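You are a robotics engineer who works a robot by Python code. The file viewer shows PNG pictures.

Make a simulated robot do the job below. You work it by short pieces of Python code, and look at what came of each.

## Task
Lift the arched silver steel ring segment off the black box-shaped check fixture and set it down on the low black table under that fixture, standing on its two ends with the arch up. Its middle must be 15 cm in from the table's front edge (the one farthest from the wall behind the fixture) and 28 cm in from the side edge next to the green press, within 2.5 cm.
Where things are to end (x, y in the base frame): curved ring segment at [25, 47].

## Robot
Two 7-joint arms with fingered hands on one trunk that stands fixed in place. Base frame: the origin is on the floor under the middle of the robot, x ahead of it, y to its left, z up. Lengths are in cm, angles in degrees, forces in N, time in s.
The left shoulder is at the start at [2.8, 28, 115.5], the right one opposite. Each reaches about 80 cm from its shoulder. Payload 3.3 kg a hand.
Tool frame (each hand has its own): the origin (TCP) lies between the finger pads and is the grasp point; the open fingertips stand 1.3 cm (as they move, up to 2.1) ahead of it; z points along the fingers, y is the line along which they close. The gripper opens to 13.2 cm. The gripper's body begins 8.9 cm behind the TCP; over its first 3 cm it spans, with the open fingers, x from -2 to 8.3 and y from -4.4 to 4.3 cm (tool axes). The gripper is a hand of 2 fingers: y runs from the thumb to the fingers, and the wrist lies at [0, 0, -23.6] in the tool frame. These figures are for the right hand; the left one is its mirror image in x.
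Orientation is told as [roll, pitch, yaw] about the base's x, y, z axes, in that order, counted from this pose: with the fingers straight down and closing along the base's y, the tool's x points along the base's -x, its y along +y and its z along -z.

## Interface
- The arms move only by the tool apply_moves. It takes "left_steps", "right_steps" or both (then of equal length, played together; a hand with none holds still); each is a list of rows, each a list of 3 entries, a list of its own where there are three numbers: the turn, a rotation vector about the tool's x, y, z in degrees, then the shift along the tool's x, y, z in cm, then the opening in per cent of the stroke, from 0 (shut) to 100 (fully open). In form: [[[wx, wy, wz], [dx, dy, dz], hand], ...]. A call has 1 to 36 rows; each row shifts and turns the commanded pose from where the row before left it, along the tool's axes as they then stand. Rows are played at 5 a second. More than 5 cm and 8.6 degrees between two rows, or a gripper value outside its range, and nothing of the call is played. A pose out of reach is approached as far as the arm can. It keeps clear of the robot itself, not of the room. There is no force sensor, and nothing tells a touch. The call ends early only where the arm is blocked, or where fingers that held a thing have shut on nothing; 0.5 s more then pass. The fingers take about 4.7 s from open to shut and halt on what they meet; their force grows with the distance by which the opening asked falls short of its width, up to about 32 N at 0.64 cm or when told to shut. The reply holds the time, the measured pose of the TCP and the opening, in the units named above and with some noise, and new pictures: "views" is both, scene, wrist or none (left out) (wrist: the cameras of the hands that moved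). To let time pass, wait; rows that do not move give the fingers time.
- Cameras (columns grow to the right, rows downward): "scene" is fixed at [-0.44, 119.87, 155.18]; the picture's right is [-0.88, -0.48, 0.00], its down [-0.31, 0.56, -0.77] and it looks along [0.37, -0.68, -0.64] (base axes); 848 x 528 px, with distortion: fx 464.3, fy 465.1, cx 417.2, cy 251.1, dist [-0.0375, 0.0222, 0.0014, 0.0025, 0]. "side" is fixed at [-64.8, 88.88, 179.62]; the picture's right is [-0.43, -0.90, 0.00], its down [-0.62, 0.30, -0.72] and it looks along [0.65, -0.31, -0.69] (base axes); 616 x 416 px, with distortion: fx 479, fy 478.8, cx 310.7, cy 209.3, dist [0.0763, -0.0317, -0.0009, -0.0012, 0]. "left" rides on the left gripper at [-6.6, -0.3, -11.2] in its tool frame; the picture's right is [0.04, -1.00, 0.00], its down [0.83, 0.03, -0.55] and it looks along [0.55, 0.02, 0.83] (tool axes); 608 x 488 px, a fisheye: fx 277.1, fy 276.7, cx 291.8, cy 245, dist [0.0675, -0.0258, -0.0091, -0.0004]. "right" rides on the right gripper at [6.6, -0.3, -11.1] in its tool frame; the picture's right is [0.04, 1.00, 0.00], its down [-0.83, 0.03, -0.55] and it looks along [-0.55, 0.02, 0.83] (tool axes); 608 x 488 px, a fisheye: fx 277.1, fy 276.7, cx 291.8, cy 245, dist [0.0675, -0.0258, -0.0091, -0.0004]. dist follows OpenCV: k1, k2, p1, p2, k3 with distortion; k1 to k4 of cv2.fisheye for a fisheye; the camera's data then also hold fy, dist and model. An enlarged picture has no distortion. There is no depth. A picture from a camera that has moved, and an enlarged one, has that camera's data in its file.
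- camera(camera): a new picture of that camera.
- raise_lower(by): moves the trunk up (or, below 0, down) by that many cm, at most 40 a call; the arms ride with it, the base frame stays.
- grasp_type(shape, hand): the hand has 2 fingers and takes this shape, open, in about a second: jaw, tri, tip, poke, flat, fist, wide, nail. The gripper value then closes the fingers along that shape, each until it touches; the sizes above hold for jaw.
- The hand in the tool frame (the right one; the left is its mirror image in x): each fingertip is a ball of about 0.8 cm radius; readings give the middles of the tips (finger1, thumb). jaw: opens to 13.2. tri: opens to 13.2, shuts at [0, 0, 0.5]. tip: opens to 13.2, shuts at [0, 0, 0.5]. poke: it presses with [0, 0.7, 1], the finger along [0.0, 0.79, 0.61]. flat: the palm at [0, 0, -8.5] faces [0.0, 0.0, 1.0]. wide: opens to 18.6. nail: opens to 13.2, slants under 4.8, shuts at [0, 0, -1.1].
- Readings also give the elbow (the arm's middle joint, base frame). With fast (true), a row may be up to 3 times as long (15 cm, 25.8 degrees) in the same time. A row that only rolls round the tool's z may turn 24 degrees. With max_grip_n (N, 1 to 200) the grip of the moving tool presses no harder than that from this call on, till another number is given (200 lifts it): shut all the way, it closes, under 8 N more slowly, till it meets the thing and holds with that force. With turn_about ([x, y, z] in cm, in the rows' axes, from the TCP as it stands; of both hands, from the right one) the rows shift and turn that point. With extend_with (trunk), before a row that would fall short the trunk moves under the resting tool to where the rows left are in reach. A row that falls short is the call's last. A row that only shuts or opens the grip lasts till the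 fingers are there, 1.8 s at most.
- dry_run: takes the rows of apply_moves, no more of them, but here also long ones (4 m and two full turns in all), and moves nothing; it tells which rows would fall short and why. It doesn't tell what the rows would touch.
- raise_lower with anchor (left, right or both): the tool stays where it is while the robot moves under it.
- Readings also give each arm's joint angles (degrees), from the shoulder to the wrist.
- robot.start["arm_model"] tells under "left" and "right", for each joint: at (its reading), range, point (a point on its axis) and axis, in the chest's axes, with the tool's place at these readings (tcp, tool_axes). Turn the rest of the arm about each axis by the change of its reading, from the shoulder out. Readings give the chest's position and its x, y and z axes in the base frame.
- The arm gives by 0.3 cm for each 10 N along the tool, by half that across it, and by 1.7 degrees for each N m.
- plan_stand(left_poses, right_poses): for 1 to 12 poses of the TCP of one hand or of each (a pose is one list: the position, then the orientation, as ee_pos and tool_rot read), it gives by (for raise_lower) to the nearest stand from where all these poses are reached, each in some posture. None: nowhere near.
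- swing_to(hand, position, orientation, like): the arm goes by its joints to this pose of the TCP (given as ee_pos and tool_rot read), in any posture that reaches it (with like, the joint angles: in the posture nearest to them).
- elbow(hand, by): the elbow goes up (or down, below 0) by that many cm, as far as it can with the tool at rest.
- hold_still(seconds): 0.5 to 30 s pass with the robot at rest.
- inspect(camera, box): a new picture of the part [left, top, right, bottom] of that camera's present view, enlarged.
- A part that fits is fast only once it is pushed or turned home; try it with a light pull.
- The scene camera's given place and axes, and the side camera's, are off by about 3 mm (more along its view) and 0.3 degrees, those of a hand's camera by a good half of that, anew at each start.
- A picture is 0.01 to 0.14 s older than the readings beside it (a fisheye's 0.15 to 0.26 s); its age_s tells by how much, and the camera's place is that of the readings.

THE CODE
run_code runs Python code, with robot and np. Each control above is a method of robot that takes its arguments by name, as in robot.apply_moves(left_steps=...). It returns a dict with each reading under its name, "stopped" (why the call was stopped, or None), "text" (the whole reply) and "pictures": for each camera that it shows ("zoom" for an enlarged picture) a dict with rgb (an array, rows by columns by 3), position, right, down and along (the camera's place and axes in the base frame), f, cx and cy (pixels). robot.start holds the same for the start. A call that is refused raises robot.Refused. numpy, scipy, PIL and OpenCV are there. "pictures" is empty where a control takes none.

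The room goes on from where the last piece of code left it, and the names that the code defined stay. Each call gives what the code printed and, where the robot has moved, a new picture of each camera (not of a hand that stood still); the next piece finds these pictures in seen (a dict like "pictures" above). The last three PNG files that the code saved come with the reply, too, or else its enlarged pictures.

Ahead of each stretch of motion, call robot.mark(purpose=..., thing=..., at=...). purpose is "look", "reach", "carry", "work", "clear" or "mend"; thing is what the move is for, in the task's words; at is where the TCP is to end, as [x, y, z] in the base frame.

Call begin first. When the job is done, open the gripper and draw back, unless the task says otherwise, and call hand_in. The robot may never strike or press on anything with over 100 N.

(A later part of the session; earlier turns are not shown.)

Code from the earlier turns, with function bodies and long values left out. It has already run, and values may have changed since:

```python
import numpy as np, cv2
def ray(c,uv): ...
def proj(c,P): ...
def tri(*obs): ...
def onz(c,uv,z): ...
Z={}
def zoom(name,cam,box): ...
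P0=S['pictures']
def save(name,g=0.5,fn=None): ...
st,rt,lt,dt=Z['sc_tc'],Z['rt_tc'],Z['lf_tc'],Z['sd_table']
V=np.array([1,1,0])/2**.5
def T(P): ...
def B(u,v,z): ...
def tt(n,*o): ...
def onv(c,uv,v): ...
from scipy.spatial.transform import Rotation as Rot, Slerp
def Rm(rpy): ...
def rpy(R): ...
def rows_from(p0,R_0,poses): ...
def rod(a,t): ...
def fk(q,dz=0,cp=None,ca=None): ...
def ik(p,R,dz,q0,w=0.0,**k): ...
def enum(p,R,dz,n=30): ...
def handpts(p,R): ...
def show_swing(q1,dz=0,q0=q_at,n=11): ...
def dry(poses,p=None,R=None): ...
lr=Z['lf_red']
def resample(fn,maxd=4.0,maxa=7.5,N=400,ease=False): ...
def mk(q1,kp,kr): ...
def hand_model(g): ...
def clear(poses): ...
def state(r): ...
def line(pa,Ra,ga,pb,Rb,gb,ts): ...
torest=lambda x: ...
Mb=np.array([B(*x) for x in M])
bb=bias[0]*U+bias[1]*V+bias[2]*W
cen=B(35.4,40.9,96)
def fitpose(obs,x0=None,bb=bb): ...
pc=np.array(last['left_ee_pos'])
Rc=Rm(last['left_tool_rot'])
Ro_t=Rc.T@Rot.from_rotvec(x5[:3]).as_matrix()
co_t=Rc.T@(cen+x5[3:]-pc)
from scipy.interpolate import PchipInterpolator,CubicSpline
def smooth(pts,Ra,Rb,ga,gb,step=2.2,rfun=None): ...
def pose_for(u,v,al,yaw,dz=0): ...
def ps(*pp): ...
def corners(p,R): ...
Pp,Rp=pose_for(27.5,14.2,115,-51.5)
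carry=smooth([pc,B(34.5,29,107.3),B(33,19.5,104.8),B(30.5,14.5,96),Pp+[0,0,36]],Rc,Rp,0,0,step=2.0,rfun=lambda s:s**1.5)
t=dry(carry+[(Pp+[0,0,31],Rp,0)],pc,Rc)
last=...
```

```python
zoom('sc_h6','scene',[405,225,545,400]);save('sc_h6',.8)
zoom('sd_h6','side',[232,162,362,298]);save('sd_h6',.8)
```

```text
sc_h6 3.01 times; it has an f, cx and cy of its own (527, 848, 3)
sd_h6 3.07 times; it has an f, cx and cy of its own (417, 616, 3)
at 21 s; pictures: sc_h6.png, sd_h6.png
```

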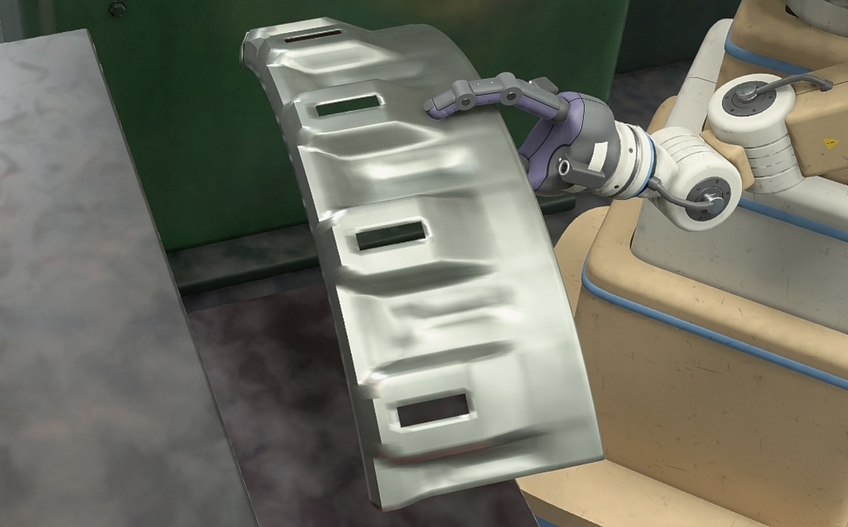

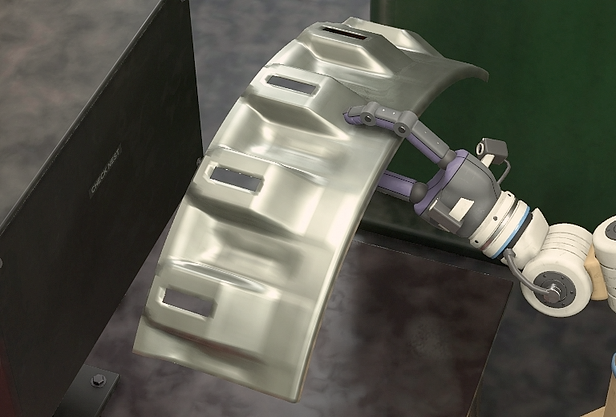

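```python
a6,b6=Z['sc_h6'],Z['sd_h6']
pc=np.array(last['left_ee_pos']);Rc=Rm(last['left_tool_rot'])
# bias from the finger's joint caps (known in the tool frame from the earlier, corrected view)
p4=np.array([39.29,70.81,102.25]);R4=Rm([110.8,-.2,-44.9])
caps=[R4.T@(tri((Z['sc_h4'],p),(Z['sd_h4'],q))[0]-bb-p4) for p,q in [((424,205),(239,118)),((529,177),(298,125))]];print(caps)
bs=[tri((a6,p),(b6,q))[0]-(Rc@c+pc) for c,(p,q) in zip(caps,[((466,101),(366,118)),((511,96),(402,130))])];print(bs,bb)
obs=[(a6,i,uv) for i,uv in enumerate([(605,459),(382,511),(396,407),(466,393),(469,413),(400,428),(315,105),(378,94),(380,105),(318,116),(355,233),(422,220),(425,237),(359,250)])]
obs+=[(b6,i,uv) for i,uv in enumerate([(297,402),(133,351),(168,288),(214,302),(208,317),(162,302),(274,76),(317,86),(310,95),(266,84),(217,166),(262,179),(255,192),(210,179),(487,82)])]
x6=fitpose(obs,np.r_[0,0,0,pc+Rc@co_t-cen],bb=np.mean(bs,0))
Ro_t=Rc.T@Rot.from_rotvec(x6[:3]).as_matrix();co_t=Rc.T@(cen+x6[3:]-pc);print(co_t,'level hand rot',rpy(Ro_t.T));print(corners(pc,Rc))
```

```text
[array([ 0.80032198,  2.07648478, -1.12176975]), array([ 0.79782153,  3.61508487, -4.13024171])]
[array([0.21284096, 0.72440801, 0.35578154]), array([0.24697243, 0.49513688, 0.01870466])] [0.14142136 0.6363961  0.2       ]
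rot about U,V,W [ 3.4  0.1 -5.5] centre [27.5  14.06 82.15] [26.19 46.59 82.15] rms mrad 1.14
nf,nb,ff [51.19  8.12 75.91] [51.11 23.86 76.33] [ 6.05  3.79 76.07]
[ 0.03047884 -5.98550579 -0.023623  ] level hand rot [118.54233632   0.86890265 -46.08198038]
[51.2  8.1 75.9 49.8 23.6 75.   6.   3.8 76.1  2.5 19.1 75. ]
at 21 s; pictures: none, as the robot has not moved
```

```python
robot.mark(purpose='carry',thing='arched silver steel ring segment',at=Pp.round(1).tolist())
r=robot.raise_lower(by=-31);state(r);last=r;print(r['chest axes'],r['right_ee_pos'])
pc=np.array(last['left_ee_pos']);Rc=Rm(last['left_tool_rot'])
def boxfor(cam,p,R,m=8):
    X=np.r_[Mb,[B(11,48.7,90),B(35,33,101),B(22,48,101)]]
    uv=proj(P0[cam],(X-cen)@(R@Ro_t).T+p+R@co_t);h,w=P0[cam]['rgb'].shape[:2]
    return [int(max(0,uv[:,0].min()-m)),int(max(0,uv[:,1].min()-m)),int(min(w,uv[:,0].max()+m)),int(min(h,uv[:,1].max()+m))]
zoom('sc_h7','scene',boxfor('scene',pc,Rc,12));save('sc_h7',.7)
zoom('sd_h7','side',boxfor('side',pc,Rc,12));save('sd_h7',.7)
zoom('rt_h7','right',[310,30,490,210]);save('rt_h7',.7)
```

```text
t 25.0 stopped None tcp [24.15, 44.9, 56.5] [27.75 11.42 56.5 ] rot [115.0, 1.0, -51.6] w 1.53 tips [[-0.04, 0.22, 0.32], [0.0, -2.26, 0.41]] q [-31.8, -9.0, 6.1, 106.2, 41.3, 52.6, 20.0] elbow [-11.79, 23.74, 62.38] chest [5.8, 0.14, 84.47] [-12.6, 63.5]
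[[0.9631, -0.0005, -0.269], [0.0, 1.0, -0.0017], [0.269, 0.0017, 0.9631]] [31.73, 4.78, 86.29]
sc_h7 2.97 times; it has an f, cx and cy of its own (527, 848, 3)
sd_h7 2.94 times; it has an f, cx and cy of its own (417, 616, 3)
rt_h7 2.03 times; it has an f, cx and cy of its own (608, 608, 3)
at 25 s; pictures: scene, right, left, side, sc_h7.png, sd_h7.png, rt_h7.png
```

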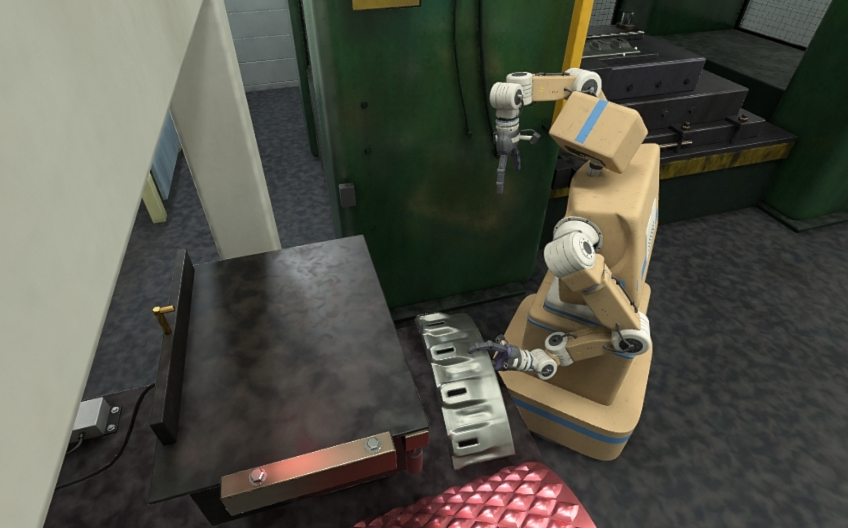

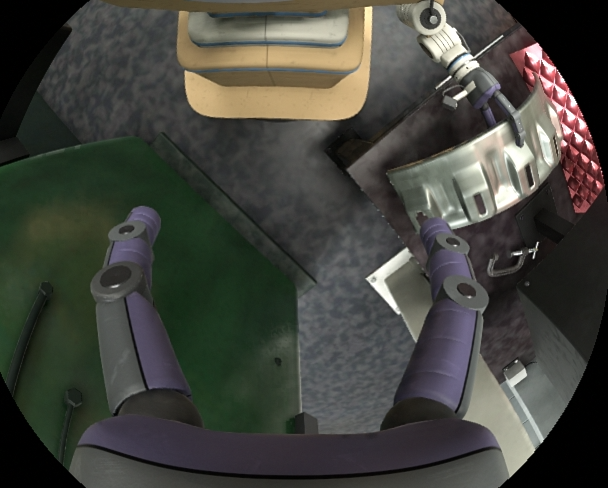

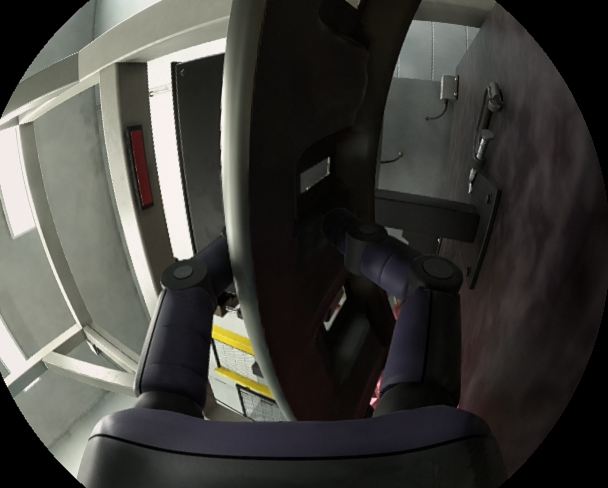

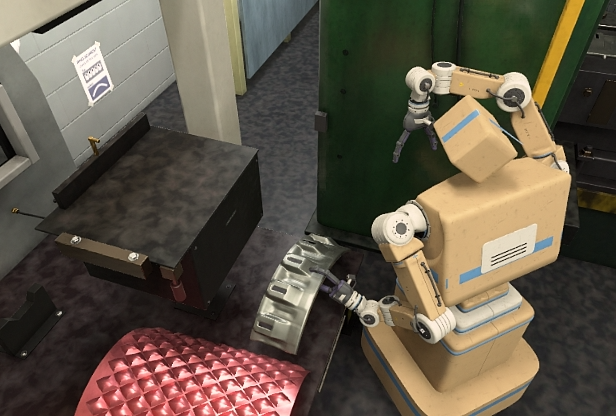

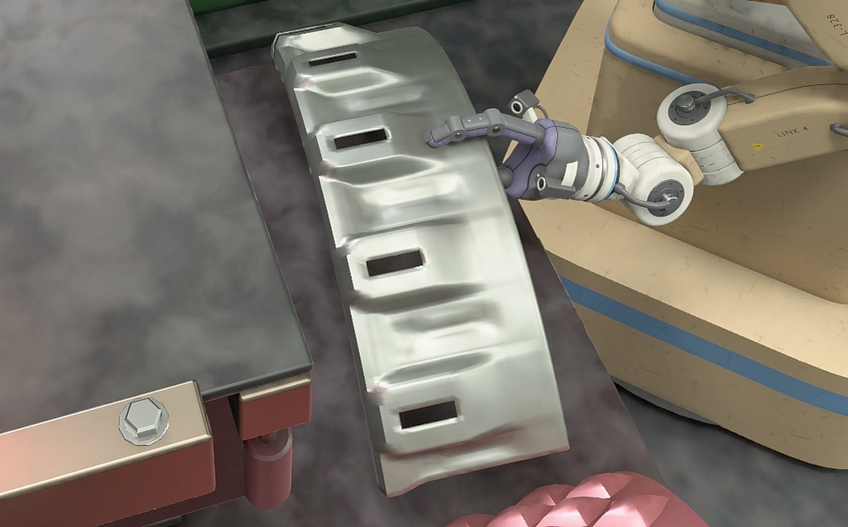

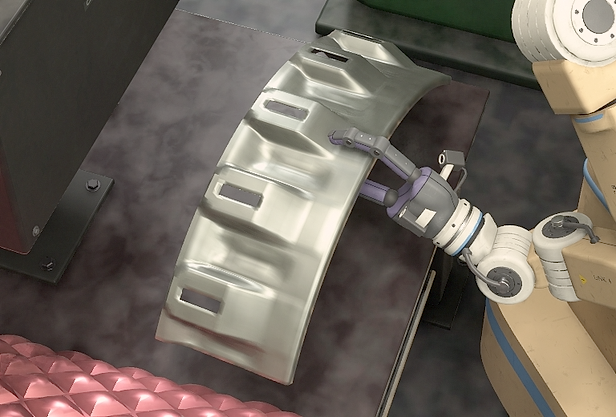

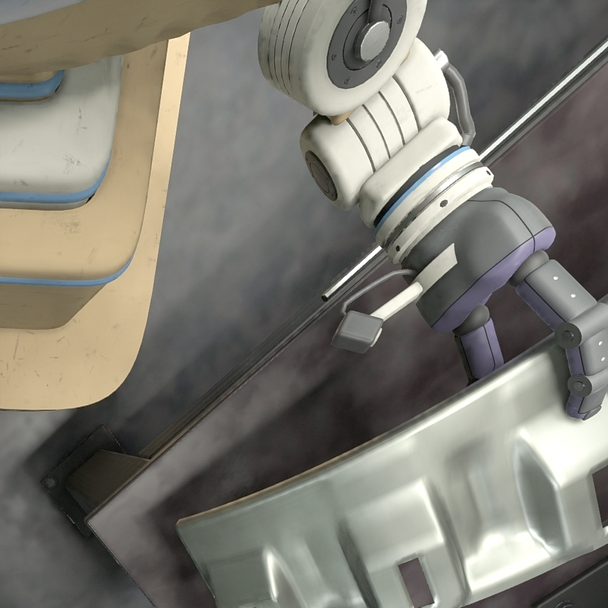

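```python
a7,b7,r7=Z['sc_h7'],Z['sd_h7'],Z['rt_h7']
bs=[tri((a7,p),(b7,q))[0]-(Rc@c+pc) for c,(p,q) in zip(caps,[((459,135),(347,141)),((496,130),(376,151))])];print(bs)
obs=[(a7,i,uv) for i,uv in enumerate([(569,448),(389,497),(399,412),(455,400),(458,418),(402,430),(333,138),(384,128),(387,139),(336,150),(365,261),(420,249),(423,265),(369,277)])]
obs+=[(b7,i,uv) for i,uv in enumerate([(291,385),(155,339),(184,286),(222,299),(217,312),(179,299),(271,100),(307,110),(302,119),(265,108),(224,181),(261,193),(255,205),(218,193),(450,82)])]
x7=fitpose(obs,np.r_[0,0,0,pc+Rc@co_t-cen],bb=np.mean(bs,0))
Ro_t=Rc.T@Rot.from_rotvec(x7[:3]).as_matrix();co_t=Rc.T@(cen+x7[3:]-pc);print(co_t,'level hand rot',rpy(Ro_t.T));print(corners(pc,Rc))
print('corner',T(onz(r7,(86,522),39.3)),tri((r7,(86,522)),(rt,(108,443)),(lt,(411,355))))
print('corner fixed cams, unbiased',T(np.array([35.67,17.68,39.18])-np.mean(bs,0)))
print('ff by right cam',tt('ff',(r7,(177,522)),(b7,(450,80))))
print('caps in right cam',proj(r7,[Rc@(c*[-1,1,1])+pc for c in caps]).round(0))
zoom('rt_red','right',[490,30,580,170]);save('rt_red',.7)
zoom('lf_tab','left',[420,130,540,310]);save('lf_tab',.5)
```

```text
[array([0.04627555, 0.86874029, 0.72839293]), array([0.12979817, 0.72989998, 0.44544526])]
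rot about U,V,W [ 3.7  0.1 -5.5] centre [27.55 13.9  50.97] [26.05 46.51 50.97] rms mrad 0.77
nf,nb,ff [51.25  7.95 44.8 ] [51.16 23.69 45.14] [ 6.12  3.59 44.91]
[-0.01426461 -6.06557879 -0.07904627] level hand rot [118.74752445   1.10095565 -46.03046966]
[51.2  8.  44.8 49.8 23.4 43.8  6.1  3.6 44.9  2.6 18.9 43.8]
corner [-0.42 -0.26 39.3 ] (array([35.68, 16.79, 39.34]), [0.14, 0.02, 0.13])
corner fixed cams, unbiased [-0.14 -0.31 38.59]
ff [ 5.54  4.31 44.97] [0.28, 0.28]
ff by right cam [ 5.54  4.31 44.97]
caps in right cam [[575. 385.]
 [565. 335.]]
rt_red 1.21 times; it has an f, cx and cy of its own (608, 608, 3)
lf_tab 2.40 times; it has an f, cx and cy of its own (608, 608, 3)
at 25 s; pictures: rt_red.png, lf_tab.png
```

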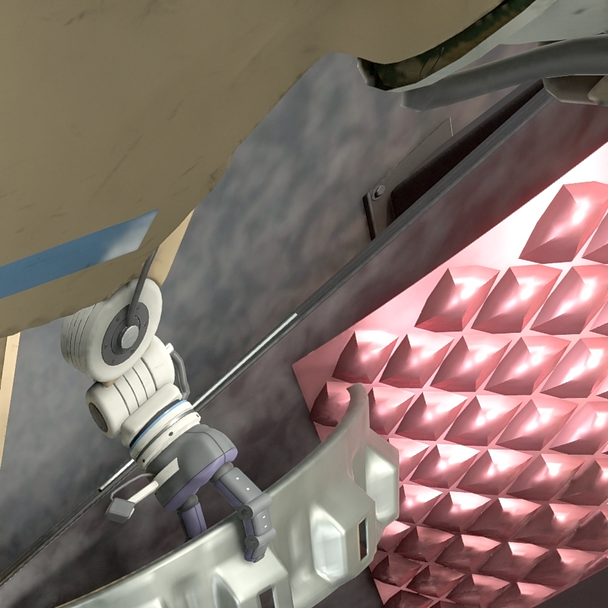

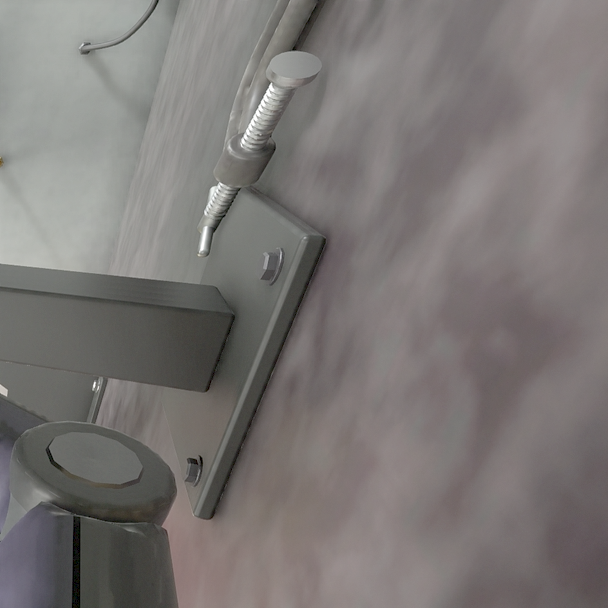

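```python
lb,rr7=Z['lf_tab'],Z['rt_red']
print('foot bottom',onv(lb,(326,240),39.7),onv(lb,(211,518),39.7),'top',onv(lb,(308,236),39.7),onv(lb,(197,515),39.7))
tt('foot bolt far',(lb,(265,265)),(b7,(93,183)),(rt,(436,506)))
tt('foot bolt near',(lb,(189,468)),(b7,(47,263)),(rt,(516,451)))
tt('red corner',(rr7,(291,364)),(lr,(485,322)),(rt,(475,140)))
tt('red corner fixed',(dt,(308,328)),(lr,(485,322)))
tt('nf',(rr7,(362,385)),(a7,(569,448)),(b7,(291,385)))
tt('nf fixed',(a7,(569,448)),(b7,(291,385)))
print('red by side only',T(onz(dt,(308,328),39.2)),'red by right',T(onz(rr7,(291,364),39)),T(onz(rr7,(385,606),39)))
```

```text
foot bottom [30.26 39.7  39.09] [45.9  39.7  39.11] top [30.14 39.7  39.78] [45.9  39.7  39.77]
foot bolt far [32.1  41.97 40.34] [0.05, 0.2, 0.18]
foot bolt near [44.16 42.   40.26] [0.1, 0.12, 0.16]
red corner [52.23  3.08 39.3 ] [0.12, 0.14, 0.05]
red corner fixed [52.57  3.44 39.26] [0.51, 0.51]
nf [52.01  8.75 45.52] [0.15, 0.07, 0.16]
nf fixed [51.94  8.66 45.32] [0.08, 0.08]
red by side only [52.75  3.92 39.2 ] red by right [52.35  3.17 39.  ] [54.84 46.89 39.  ]
at 25 s; pictures: none, as the robot has not moved
```

```python
Rp=Rm([117.5,1.05,-52]);Pp=B(27.35,13.95,45.7)-Rp@co_t;print(T(Pp),corners(Pp,Rp))
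down=line(pc,Rc,0,Pp,Rp,0,[.08,.22,.4,.58,.73,.84,.92,.97,1])
ret=smooth([Pp,B(29.3,7.5,50.5),B(32,3,50.2),B(35,-1,52),B(38,-3,58)],Rp,Rm([103,0,-66]),50,50,step=2.2)
t=dry(down+ret,pc,Rc);print(len(down+ret),t)
if t.startswith('every'):
    robot.mark(purpose='carry',thing='arched silver steel ring segment',at=Pp.round(1).tolist())
    r=robot.apply_moves(left_steps=rows_from(pc,Rc,down));state(r);last=r
    pc=np.array(last['left_ee_pos']);Rc=Rm(last['left_tool_rot'])
    zoom('sc_h8','scene',boxfor('scene',pc,Rc,12));save('sc_h8',.7)
    zoom('sd_h8','side',boxfor('side',pc,Rc,12));save('sd_h8',.7)
    zoom('lf_h8','left',[180,160,420,440]);save('lf_h8',.5)
```

```text
[27.6  11.23 51.12] [51.1  8.4 39.2 49.5 24.  38.8  6.   3.7 39.3  2.3 19.  38.8]
23 left hand would fall short: row 11, 12, 13, 14, 15, 16, 17 (row 11: the arm would meet the robot's body; short by 0.8 cm and 1.0 degrees; another posture of the arm reaches the last pose; with extend_with the robot looks for a place from which the rows are in reach)
at 25 s; pictures: scene, side
```

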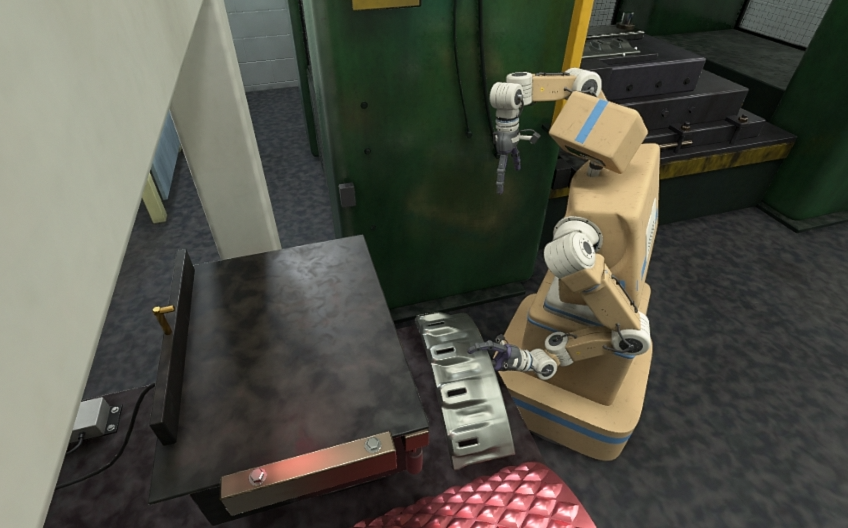

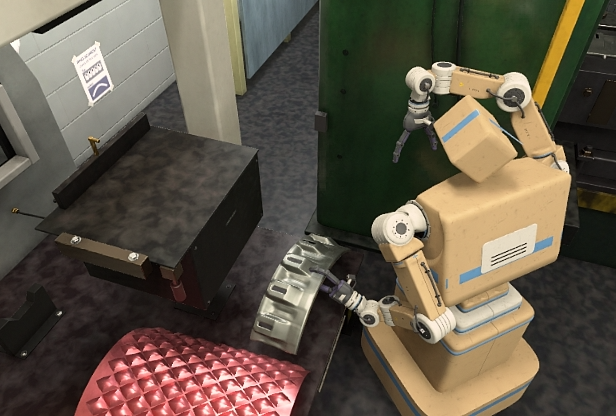

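```python
def retreat(Pp,Rp,k=1):
    o=rpy(Rp);t0=T(Pp)
    K=np.array([[t0[0],t0[1],t0[2],o[0],o[1],o[2]],
       [t0[0]+1.5,7.5,t0[2]-.6,114,.7,o[2]-9*k],
       [t0[0]+3.3,3.0,t0[2]-1.0,110,.3,o[2]-18*k],
       [t0[0]+5.5,-1,t0[2]+.3,106,0,o[2]-24*k],
       [t0[0]+8.5,-4,t0[2]+6,100,0,o[2]-27*k]])
    d=np.r_[0,np.cumsum(np.linalg.norm(np.diff(K[:,:3],axis=0),axis=1))];sp=PchipInterpolator(d/d[-1],K)
    w=np.r_[.25,.5,.75,np.ones(7),.75,.5,.25];return [(B(*sp(s)[:3]),Rm(sp(s)[3:]),50) for s in np.cumsum(w)/w.sum()]
for k in (.85,1,1.2):
    ret=retreat(Pp,Rp,k);print(k,dry(down+ret,pc,Rc))
ret=retreat(Pp,Rp,1)
Ro=Rp@Ro_t;co=Pp+Rp@co_t
for p,R,g in ret:print('wrist',(p-23.6*R[:,2]).round(1),'thumb/finger in rest frame',T(Ro.T@(p+R@[0,-4.1,.5]-co)+cen),T(Ro.T@(p+R@[0,4.1,.5]-co)+cen),'thumb knuckle z',(p+R@[0,-7,-4.8])[2].round(1),'body',T(p+R@[0,-4.6,-12]))
```

```text
0.85 every row is in reach
1 every row is in reach
1.2 every row is in reach
wrist [ 6.7 32.  40.3] thumb/finger in rest frame [35.48 39.95 97.89] [ 35.49  36.06 105.1 ] thumb knuckle z 42.6 body [29.19  2.27 41.48]
wrist [ 5.1 32.2 40.5] thumb/finger in rest frame [35.66 38.91 97.65] [ 35.83  35.14 104.93] thumb knuckle z 42.5 body [29.93  1.23 41.44]
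wrist [ 2.9 32.5 40.7] thumb/finger in rest frame [35.96 37.34 97.34] [ 36.34  33.76 104.71] thumb knuckle z 42.3 body [31.05 -0.29 41.42]
wrist [-0.  32.9 41.2] thumb/finger in rest frame [36.37 35.22 96.99] [ 36.97  31.9  104.47] thumb knuckle z 42.1 body [32.5  -2.3  41.46]
wrist [-2.8 33.3 41.6] thumb/finger in rest frame [36.79 33.07 96.68] [ 37.57  30.02 104.25] thumb knuckle z 41.9 body [33.91 -4.27 41.53]
wrist [-5.4 33.7 42.2] thumb/finger in rest frame [37.33 30.98 96.53] [ 38.22  28.2  104.19] thumb knuckle z 41.9 body [35.33 -6.16 41.77]
wrist [-8.  34.1 43.3] thumb/finger in rest frame [38.03 28.82 96.87] [ 38.99  26.32 104.62] thumb knuckle z 42.4 body [36.86 -8.07 42.51]
wrist [-10.3  34.4  44.8] thumb/finger in rest frame [38.82 26.97 97.55] [ 39.78  24.73 105.38] thumb knuckle z 43.3 body [38.29 -9.7  43.6 ]
wrist [-12.   34.7  46.6] thumb/finger in rest frame [39.63 25.59 98.54] [ 40.52  23.59 106.44] thumb knuckle z 44.4 body [ 39.52 -10.93  44.98]
wrist [-13.6  35.   48.8] thumb/finger in rest frame [ 40.44  24.36 100.05] [ 41.25  22.59 108.01] thumb knuckle z 46.1 body [ 40.7  -12.    46.88]
wrist [-14.6  35.2  50.8] thumb/finger in rest frame [ 41.05  23.6  101.47] [ 41.8   22.01 109.47] thumb knuckle z 47.7 body [ 41.52 -12.65  48.59]
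wrist [-15.2  35.4  52.3] thumb/finger in rest frame [ 41.46  23.21 102.53] [ 42.16  21.72 110.56] thumb knuckle z 48.8 body [ 42.02 -12.99  49.85]
wrist [-15.5  35.5  53. ] thumb/finger in rest frame [ 41.67  23.04 103.08] [ 42.34  21.61 111.13] thumb knuckle z 49.4 body [ 42.26 -13.14  50.51]
at 25 s; pictures: scene, side
```

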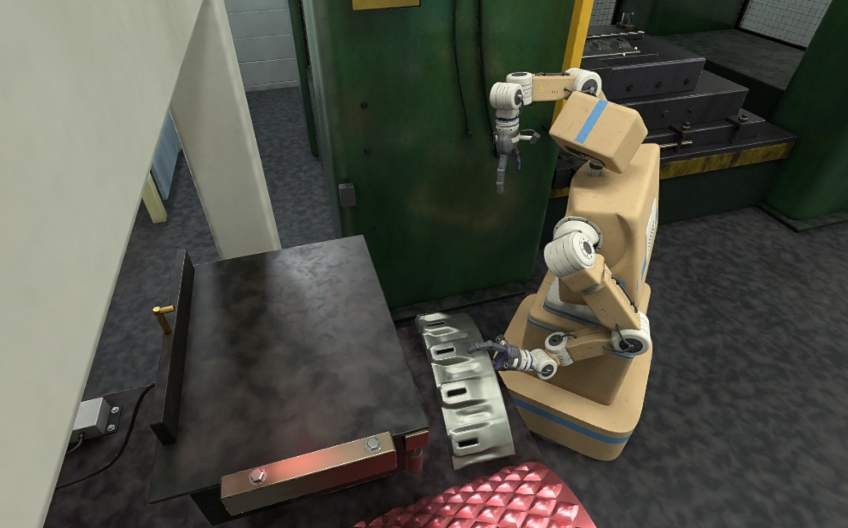

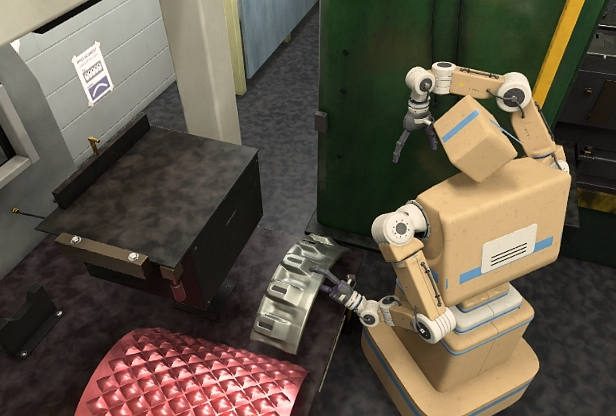

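```python
robot.mark(purpose='carry',thing='arched silver steel ring segment',at=Pp.round(1).tolist())
r=robot.apply_moves(left_steps=rows_from(pc,Rc,down));state(r);last=r
pc=np.array(last['left_ee_pos']);Rc=Rm(last['left_tool_rot'])
bx_sc,bx_sd=boxfor('scene',pc,Rc,12),boxfor('side',pc,Rc,12)
zoom('sc_h8','scene',bx_sc);save('sc_h8',.7)
zoom('sd_h8','side',bx_sd);save('sd_h8',.7)
zoom('rt_h8','right',[330,70,510,250]);save('rt_h8',.6)
```

```text
t 27.9 stopped None tcp [24.23, 44.71, 51.05] [27.56 11.34 51.05] rot [117.8, 0.8, -52.0] w 1.24 tips [[-0.06, 0.47, 0.41], [-0.03, -1.7, 0.19]] q [-19.8, -10.5, 10.6, 84.0, 50.1, 64.8, 33.0] elbow [-6.79, 23.27, 58.81] chest [5.81, 0.12, 84.49] [-12.6, 63.5]
sc_h8 3.01 times; it has an f, cx and cy of its own (527, 848, 3)
sd_h8 2.96 times; it has an f, cx and cy of its own (417, 616, 3)
rt_h8 2.15 times; it has an f, cx and cy of its own (608, 608, 3)
at 28 s; pictures: scene, left, side, sc_h8.png, sd_h8.png, rt_h8.png
```

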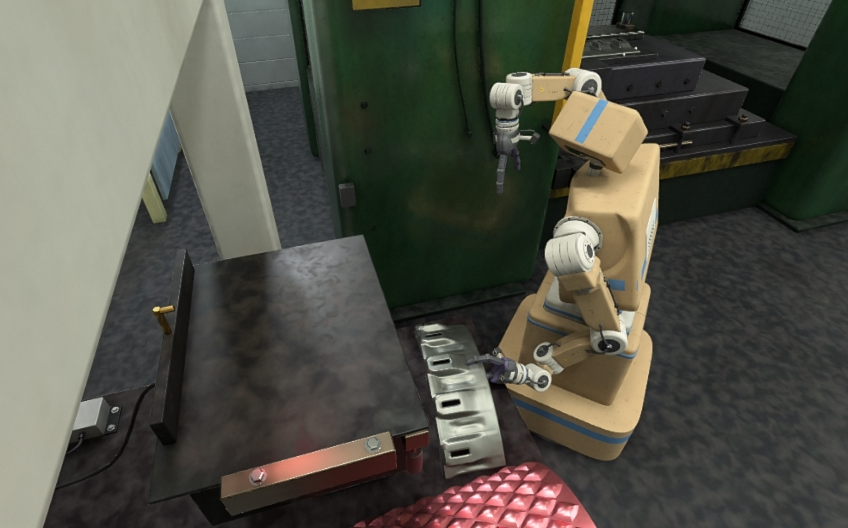

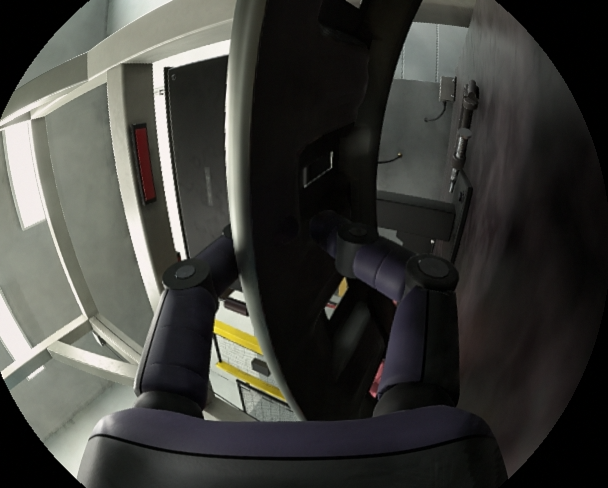

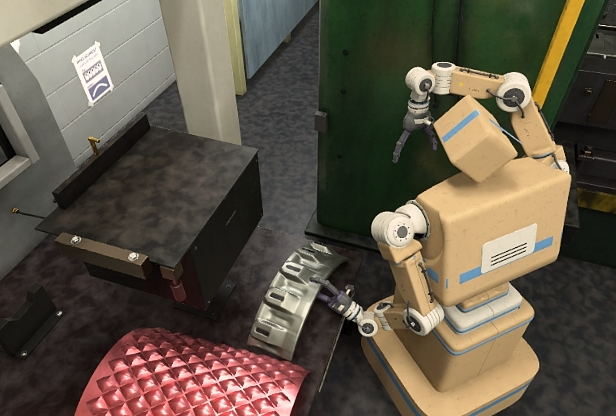

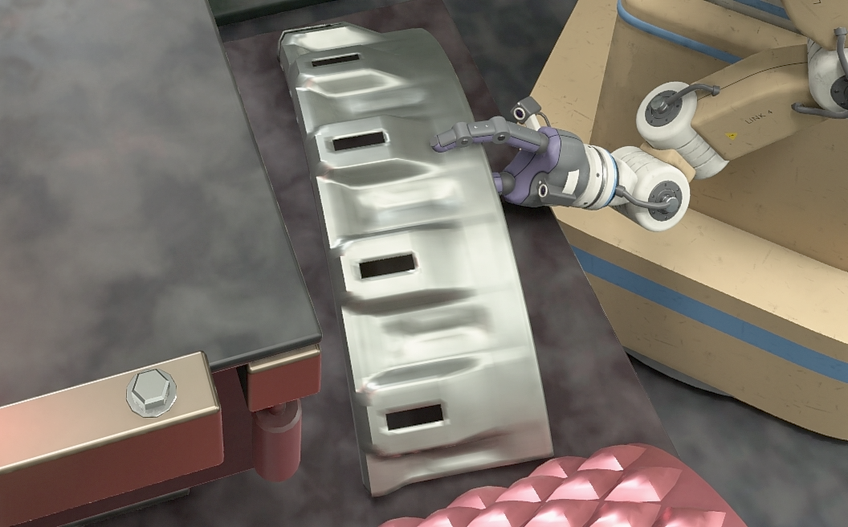

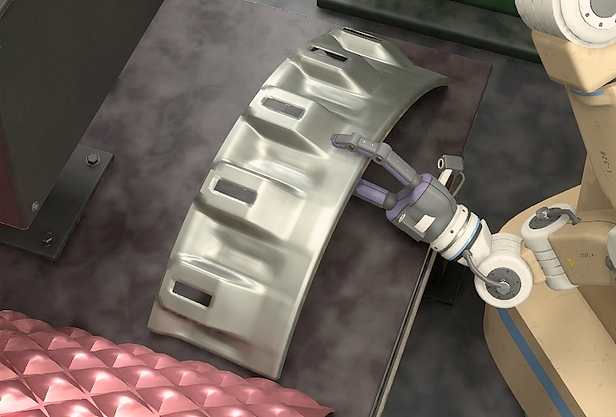

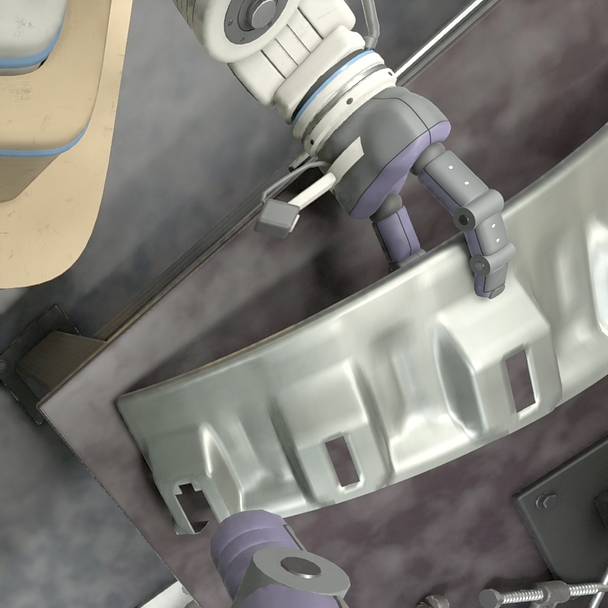

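```python
a8,b8,r8=Z['sc_h8'],Z['sd_h8'],Z['rt_h8']
obs=[(a8,i,uv) for i,uv in enumerate([(553,456),(373,497),(386,413),(440,403),(442,420),(388,430),(333,140),(382,131),(384,142),(334,151),(359,263),(412,253),(414,268),(361,278)])]
obs+=[(b8,i,uv) for i,uv in enumerate([(278,380),(148,327),(176,280),(212,294),(207,307),(171,291),(268,98),(303,109),(298,118),(262,106),(219,179),(255,192),(249,203),(213,190),(447,85)])]
bl=np.mean(bs,0)
x8=fitpose(obs,np.r_[0,0,0,pc+Rc@co_t-cen],bb=bl)
c8=cen+x8[3:]
print('from table corner (fixed cams)',T(c8+bl)-T([35.67,17.68,39.18]),'(hand cams)',T(c8)-T([35.68,16.79,39.3]),'to [25,47]',np.linalg.norm(c8[:2]-[25,47]).round(2))
ret=retreat(pc,Rc,1)
print(dry([(pc,Rc,50)]+ret,pc,Rc))
```

```text
rot about U,V,W [ 2.6  0.6 -7.3] centre [27.29 14.85 45.86] [26.9  46.99 45.86] rms mrad 0.87
nf,nb,ff [51.19  9.77 39.71] [50.61 25.48 40.36] [ 6.23  3.98 39.47]
from table corner (fixed cams) [27.43 15.15  7.27] (hand cams) [27.57 15.15  6.56] to [25,47] 1.9
every row is in reach
at 28 s; pictures: scene, side
```

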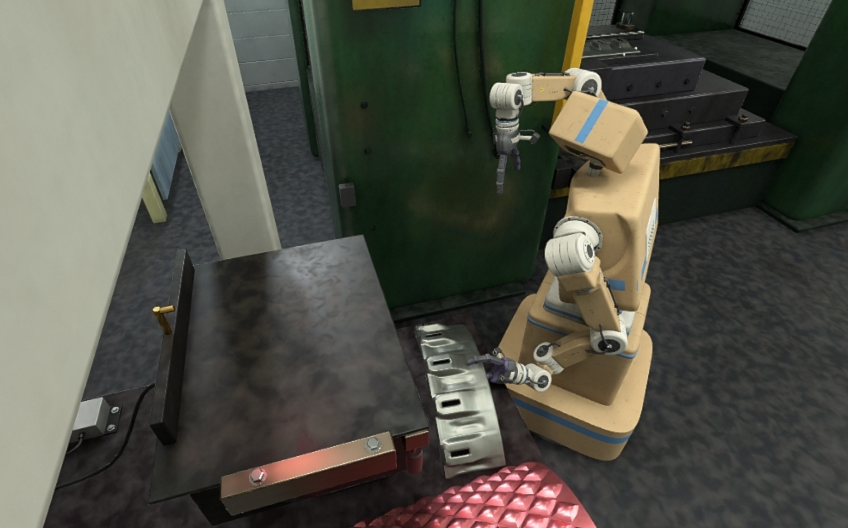

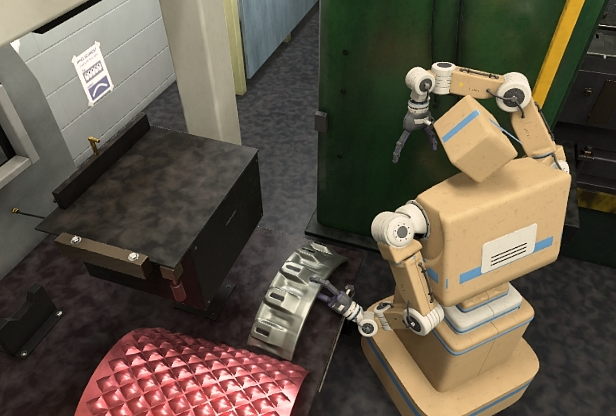

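```python
zoom('sc_e','scene',[435,440,535,500]);save('sc_e',.55)
zoom('sd_e','side',[240,325,315,380]);save('sd_e',.55)
zoom('rt_e','right',[495,45,560,110]);save('rt_e',.55)
```

```text
sc_e 8.42 times; it has an f, cx and cy of its own (527, 848, 3)
sd_e 7.68 times; it has an f, cx and cy of its own (417, 616, 3)
rt_e 1.45 times; it has an f, cx and cy of its own (608, 608, 3)
at 28 s; pictures: sc_e.png, sd_e.png, rt_e.png
```

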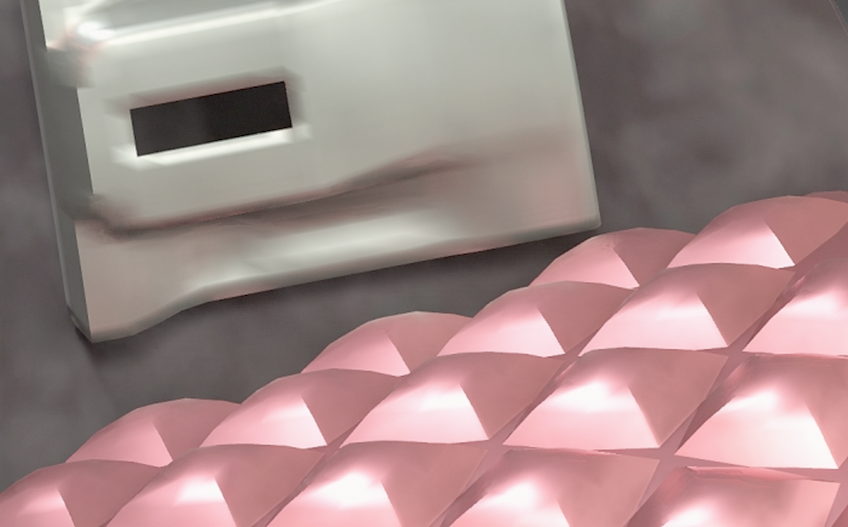

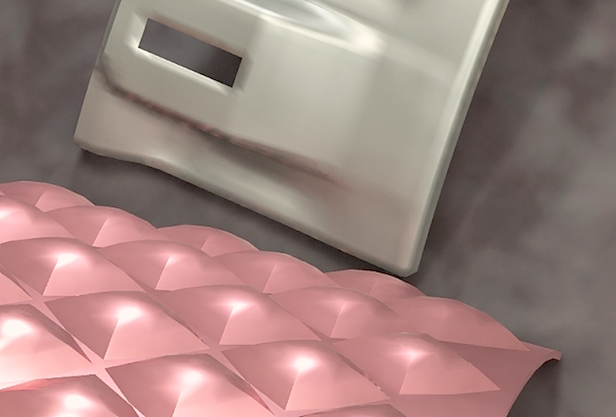

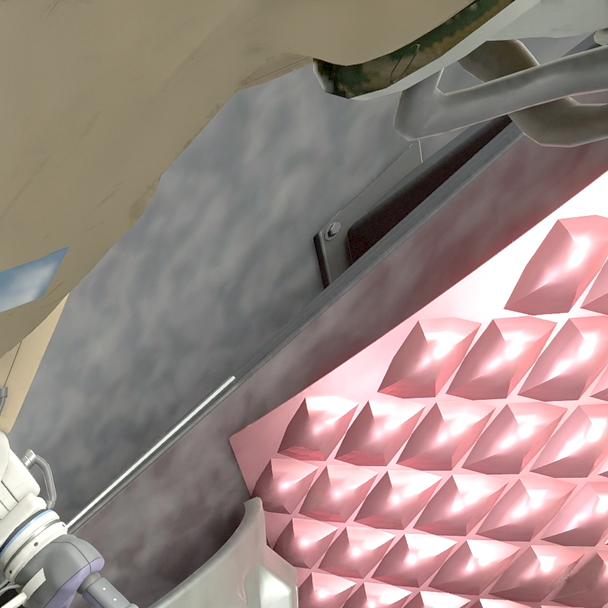

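```python
se,de,re_=Z['sc_e'],Z['sd_e'],Z['rt_e']
print('red corner now/before (side)',T(onz(de,(562,357),39.2)),T(onz(dt,(308,328),39.2)),'(right)',T(onz(re_,(228,438),39)),T(onz(rr7,(291,364),39)))
tt('red corner',(de,(562,357)),(re_,(228,438)))
tt('nf side+right',(de,(415,274)),(re_,(245,501)))
tt('nf top side+right',(de,(405,277)),(re_,(259,497)))
tt('nf fixed',(se,(601,225)),(de,(416,273)))
tt('nb fixed',(se,(92,342)),(de,(75,143)))
print('nb foot',onv(se,(69,318),26.2))
tt('ff',(r8,(116,401)),(b8,(447,82)))
print('ff on table', T(onz(r8,(120,395),39.1)))
```

```text
red corner now/before (side) [52.77  3.67 39.2 ] [52.75  3.92 39.2 ] (right) [52.1   3.17 39.  ] [52.35  3.17 39.  ]
red corner [52.52  3.54 38.58] [0.23, 0.23]
nf side+right [51.51 10.32 39.45] [0.26, 0.26]
nf top side+right [52.1  10.61 40.15] [0.17, 0.17]
nf fixed [51.82 10.37 40.31] [0.02, 0.02]
nb fixed [51.08 26.01 40.7 ] [0.09, 0.09]
nb foot [49.69 26.2  39.6 ]
ff [ 5.26  4.71 39.01] [0.36, 0.36]
ff on table [ 5.89  4.09 39.1 ]
at 28 s; pictures: none, as the robot has not moved
```

```python
o=rpy(Rc)
for dv,dy,da in ((1.1,0,0),(1.1,0,-1.5),(1.1,-1,-1),(1.1,-2,-1)):
    Pn=pc-dv*V;Rn=Rm(o+[da,0,dy])
    adj=line(pc,Rc,0,Pn,Rn,0,[.25,.6,.88,1])
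    print(dv,dy,da,dry(adj+[(Pn,Rn,50)]+retreat(Pn,Rn,1),pc,Rc))
```

```text
1.1 0 0 left hand would fall short: row 2 (row 2: the arm would meet the robot's body; short by 0.3 cm and 0.0 degrees; another posture of the arm reaches the last pose; with extend_with the robot looks for a place from which the rows are in reach)
1.1 0 -1.5 every row is in reach
1.1 -1 -1 every row is in reach
1.1 -2 -1 every row is in reach
at 28 s; pictures: scene, side
```

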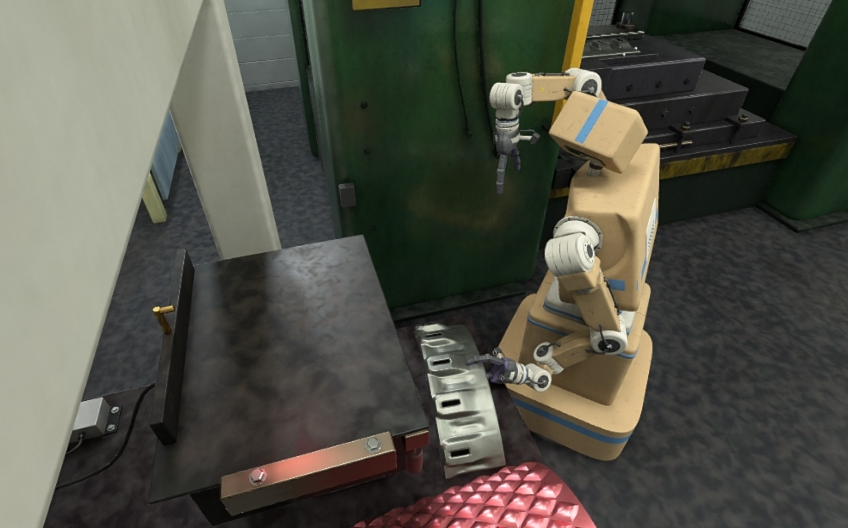

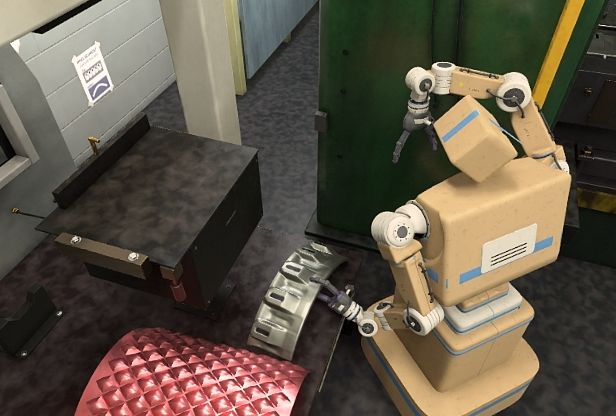

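```python
Pn=pc-1.2*V;Rn=Rm(o+[-2,0,-.5])
adj=line(pc,Rc,0,Pn,Rn,0,[.25,.6,.88,1])
t=dry(adj+[(Pn,Rn,50)]+retreat(Pn,Rn,1),pc,Rc);print(t)
if t.startswith('every'):
    robot.mark(purpose='carry',thing='arched silver steel ring segment',at=Pn.round(1).tolist())
    r=robot.apply_moves(left_steps=rows_from(pc,Rc,adj));state(r);last=r
    pc=np.array(last['left_ee_pos']);Rc=Rm(last['left_tool_rot'])
    zoom('sc_h9','scene',bx_sc);save('sc_h9',.7)
    zoom('sd_h9','side',bx_sd);save('sd_h9',.7)
    zoom('rt_h9','right',[330,70,510,250]);save('rt_h9',.6)
```

```text
every row is in reach
t 29.7 stopped None tcp [23.36, 44.06, 50.79] [27.72 10.27 50.79] rot [115.9, 0.9, -52.5] w 1.26 tips [[0.02, 0.3, 0.46], [-0.02, -1.75, 0.2]] q [-18.6, 0.2, -10.3, 77.0, 83.6, 53.0, 51.0] elbow [-6.59, 27.75, 58.39] chest [5.81, 0.13, 84.48] [-12.6, 63.5]
sc_h9 3.01 times; it has an f, cx and cy of its own (527, 848, 3)
sd_h9 2.96 times; it has an f, cx and cy of its own (417, 616, 3)
rt_h9 2.15 times; it has an f, cx and cy of its own (608, 608, 3)
at 30 s; pictures: scene, left, side, sc_h9.png, sd_h9.png, rt_h9.png
```

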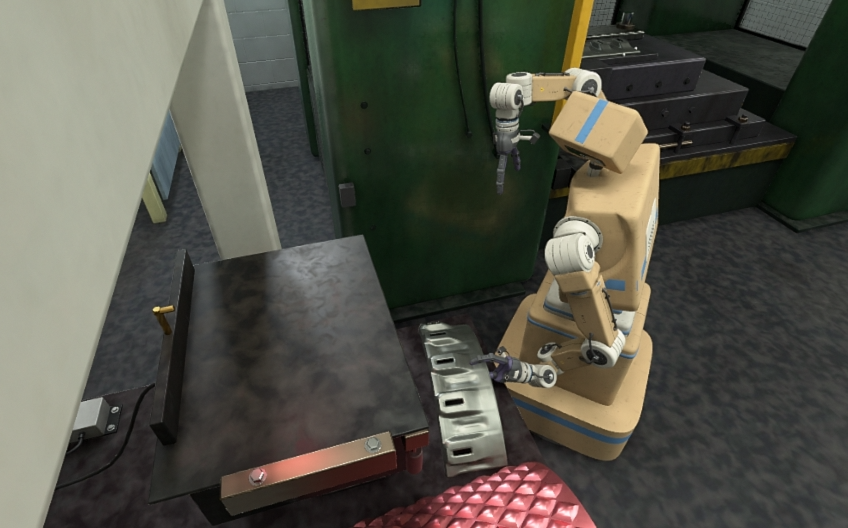

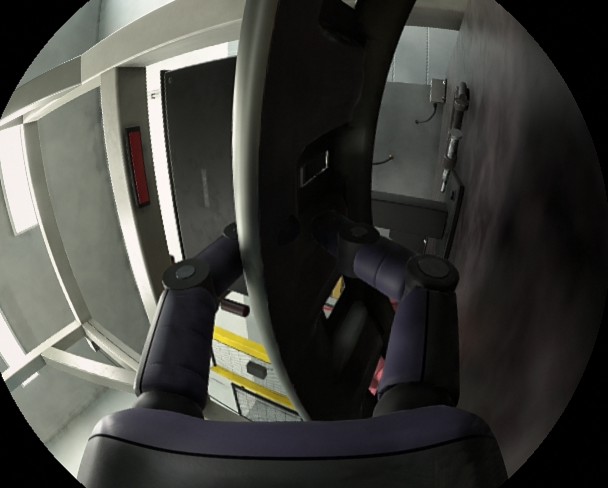

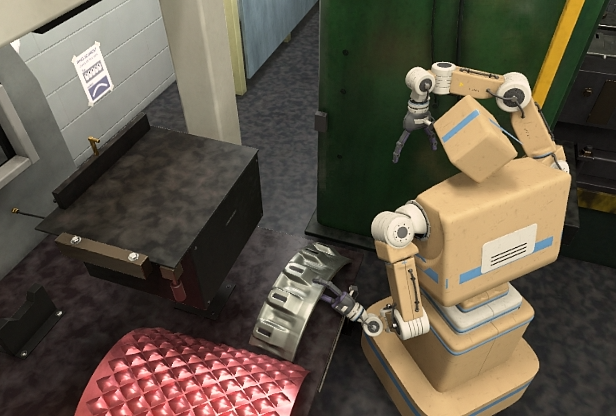

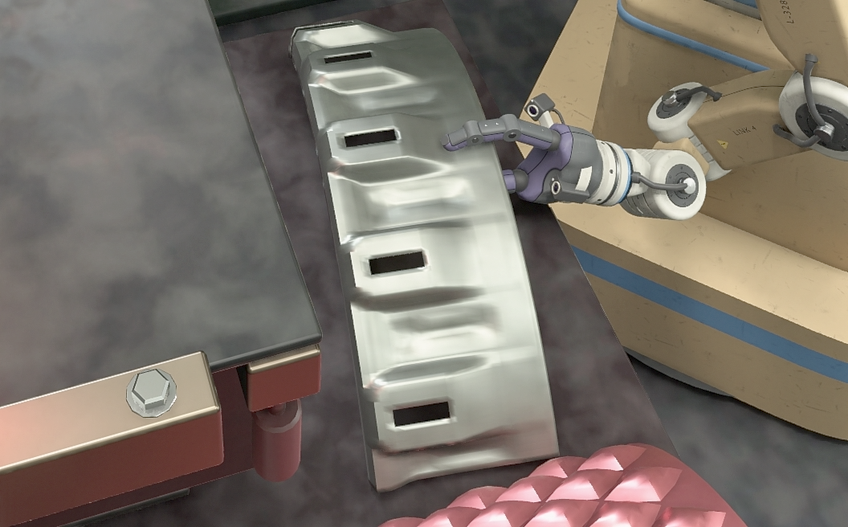

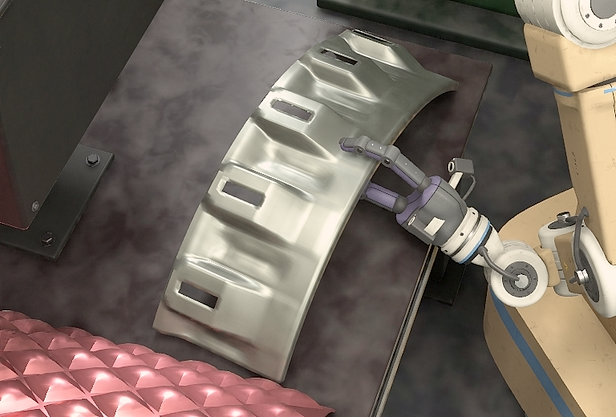

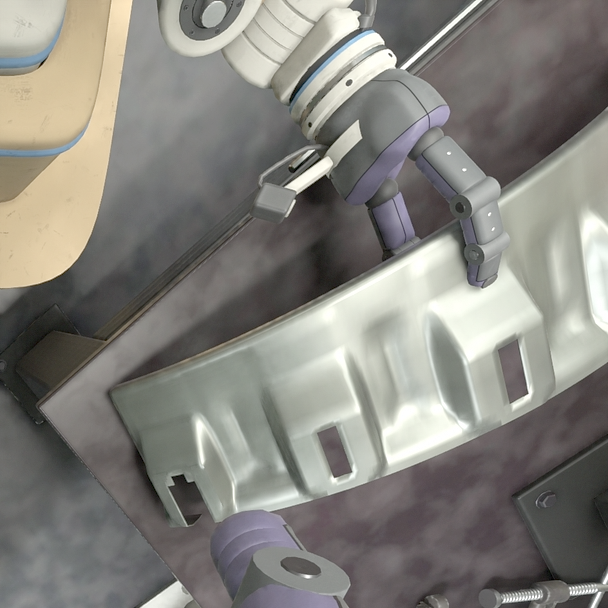

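```python
a9,b9=Z['sc_h9'],Z['sd_h9']
obs=[(a9,i,uv) for i,uv in enumerate([(558,456),(378,492),(393,409),(448,400),(450,417),(395,426),(344,135),(394,129),(396,140),(345,146),(369,258),(422,250),(424,266),(371,274)])]
obs+=[(b9,i,uv) for i,uv in enumerate([(283,382),(153,326),(183,280),(219,296),(214,309),(178,292),(277,100),(313,113),(307,122),(271,108),(228,180),(264,194),(258,206),(222,191),(457,90)])]
x9=fitpose(obs,x8,bb=bl);c9=cen+x9[3:]
print('from table corner (fixed cams)',T(c9+bl)-T([35.67,17.68,39.18]),'(hand cams)',T(c9)-T([35.68,16.79,39.3]),'to [25,47]',np.linalg.norm(c9[:2]-[25,47]).round(2))
for k in (1,1.15):
    ret=retreat(pc,Rc,k);print(dry([(pc,Rc,50)]+ret,pc,Rc))
```

```text
rot about U,V,W [ 1.6  0.5 -8.2] centre [27.2  13.83 45.65] [26.25 46.21 45.65] rms mrad 0.84
nf,nb,ff [51.17  9.23 39.36] [50.34 24.93 40.3 ] [ 6.29  2.77 39.1 ]
from table corner (fixed cams) [27.34 14.14  7.06] (hand cams) [27.48 14.13  6.35] to [25,47] 1.48
every row is in reach
every row is in reach
at 30 s; pictures: scene, side
```

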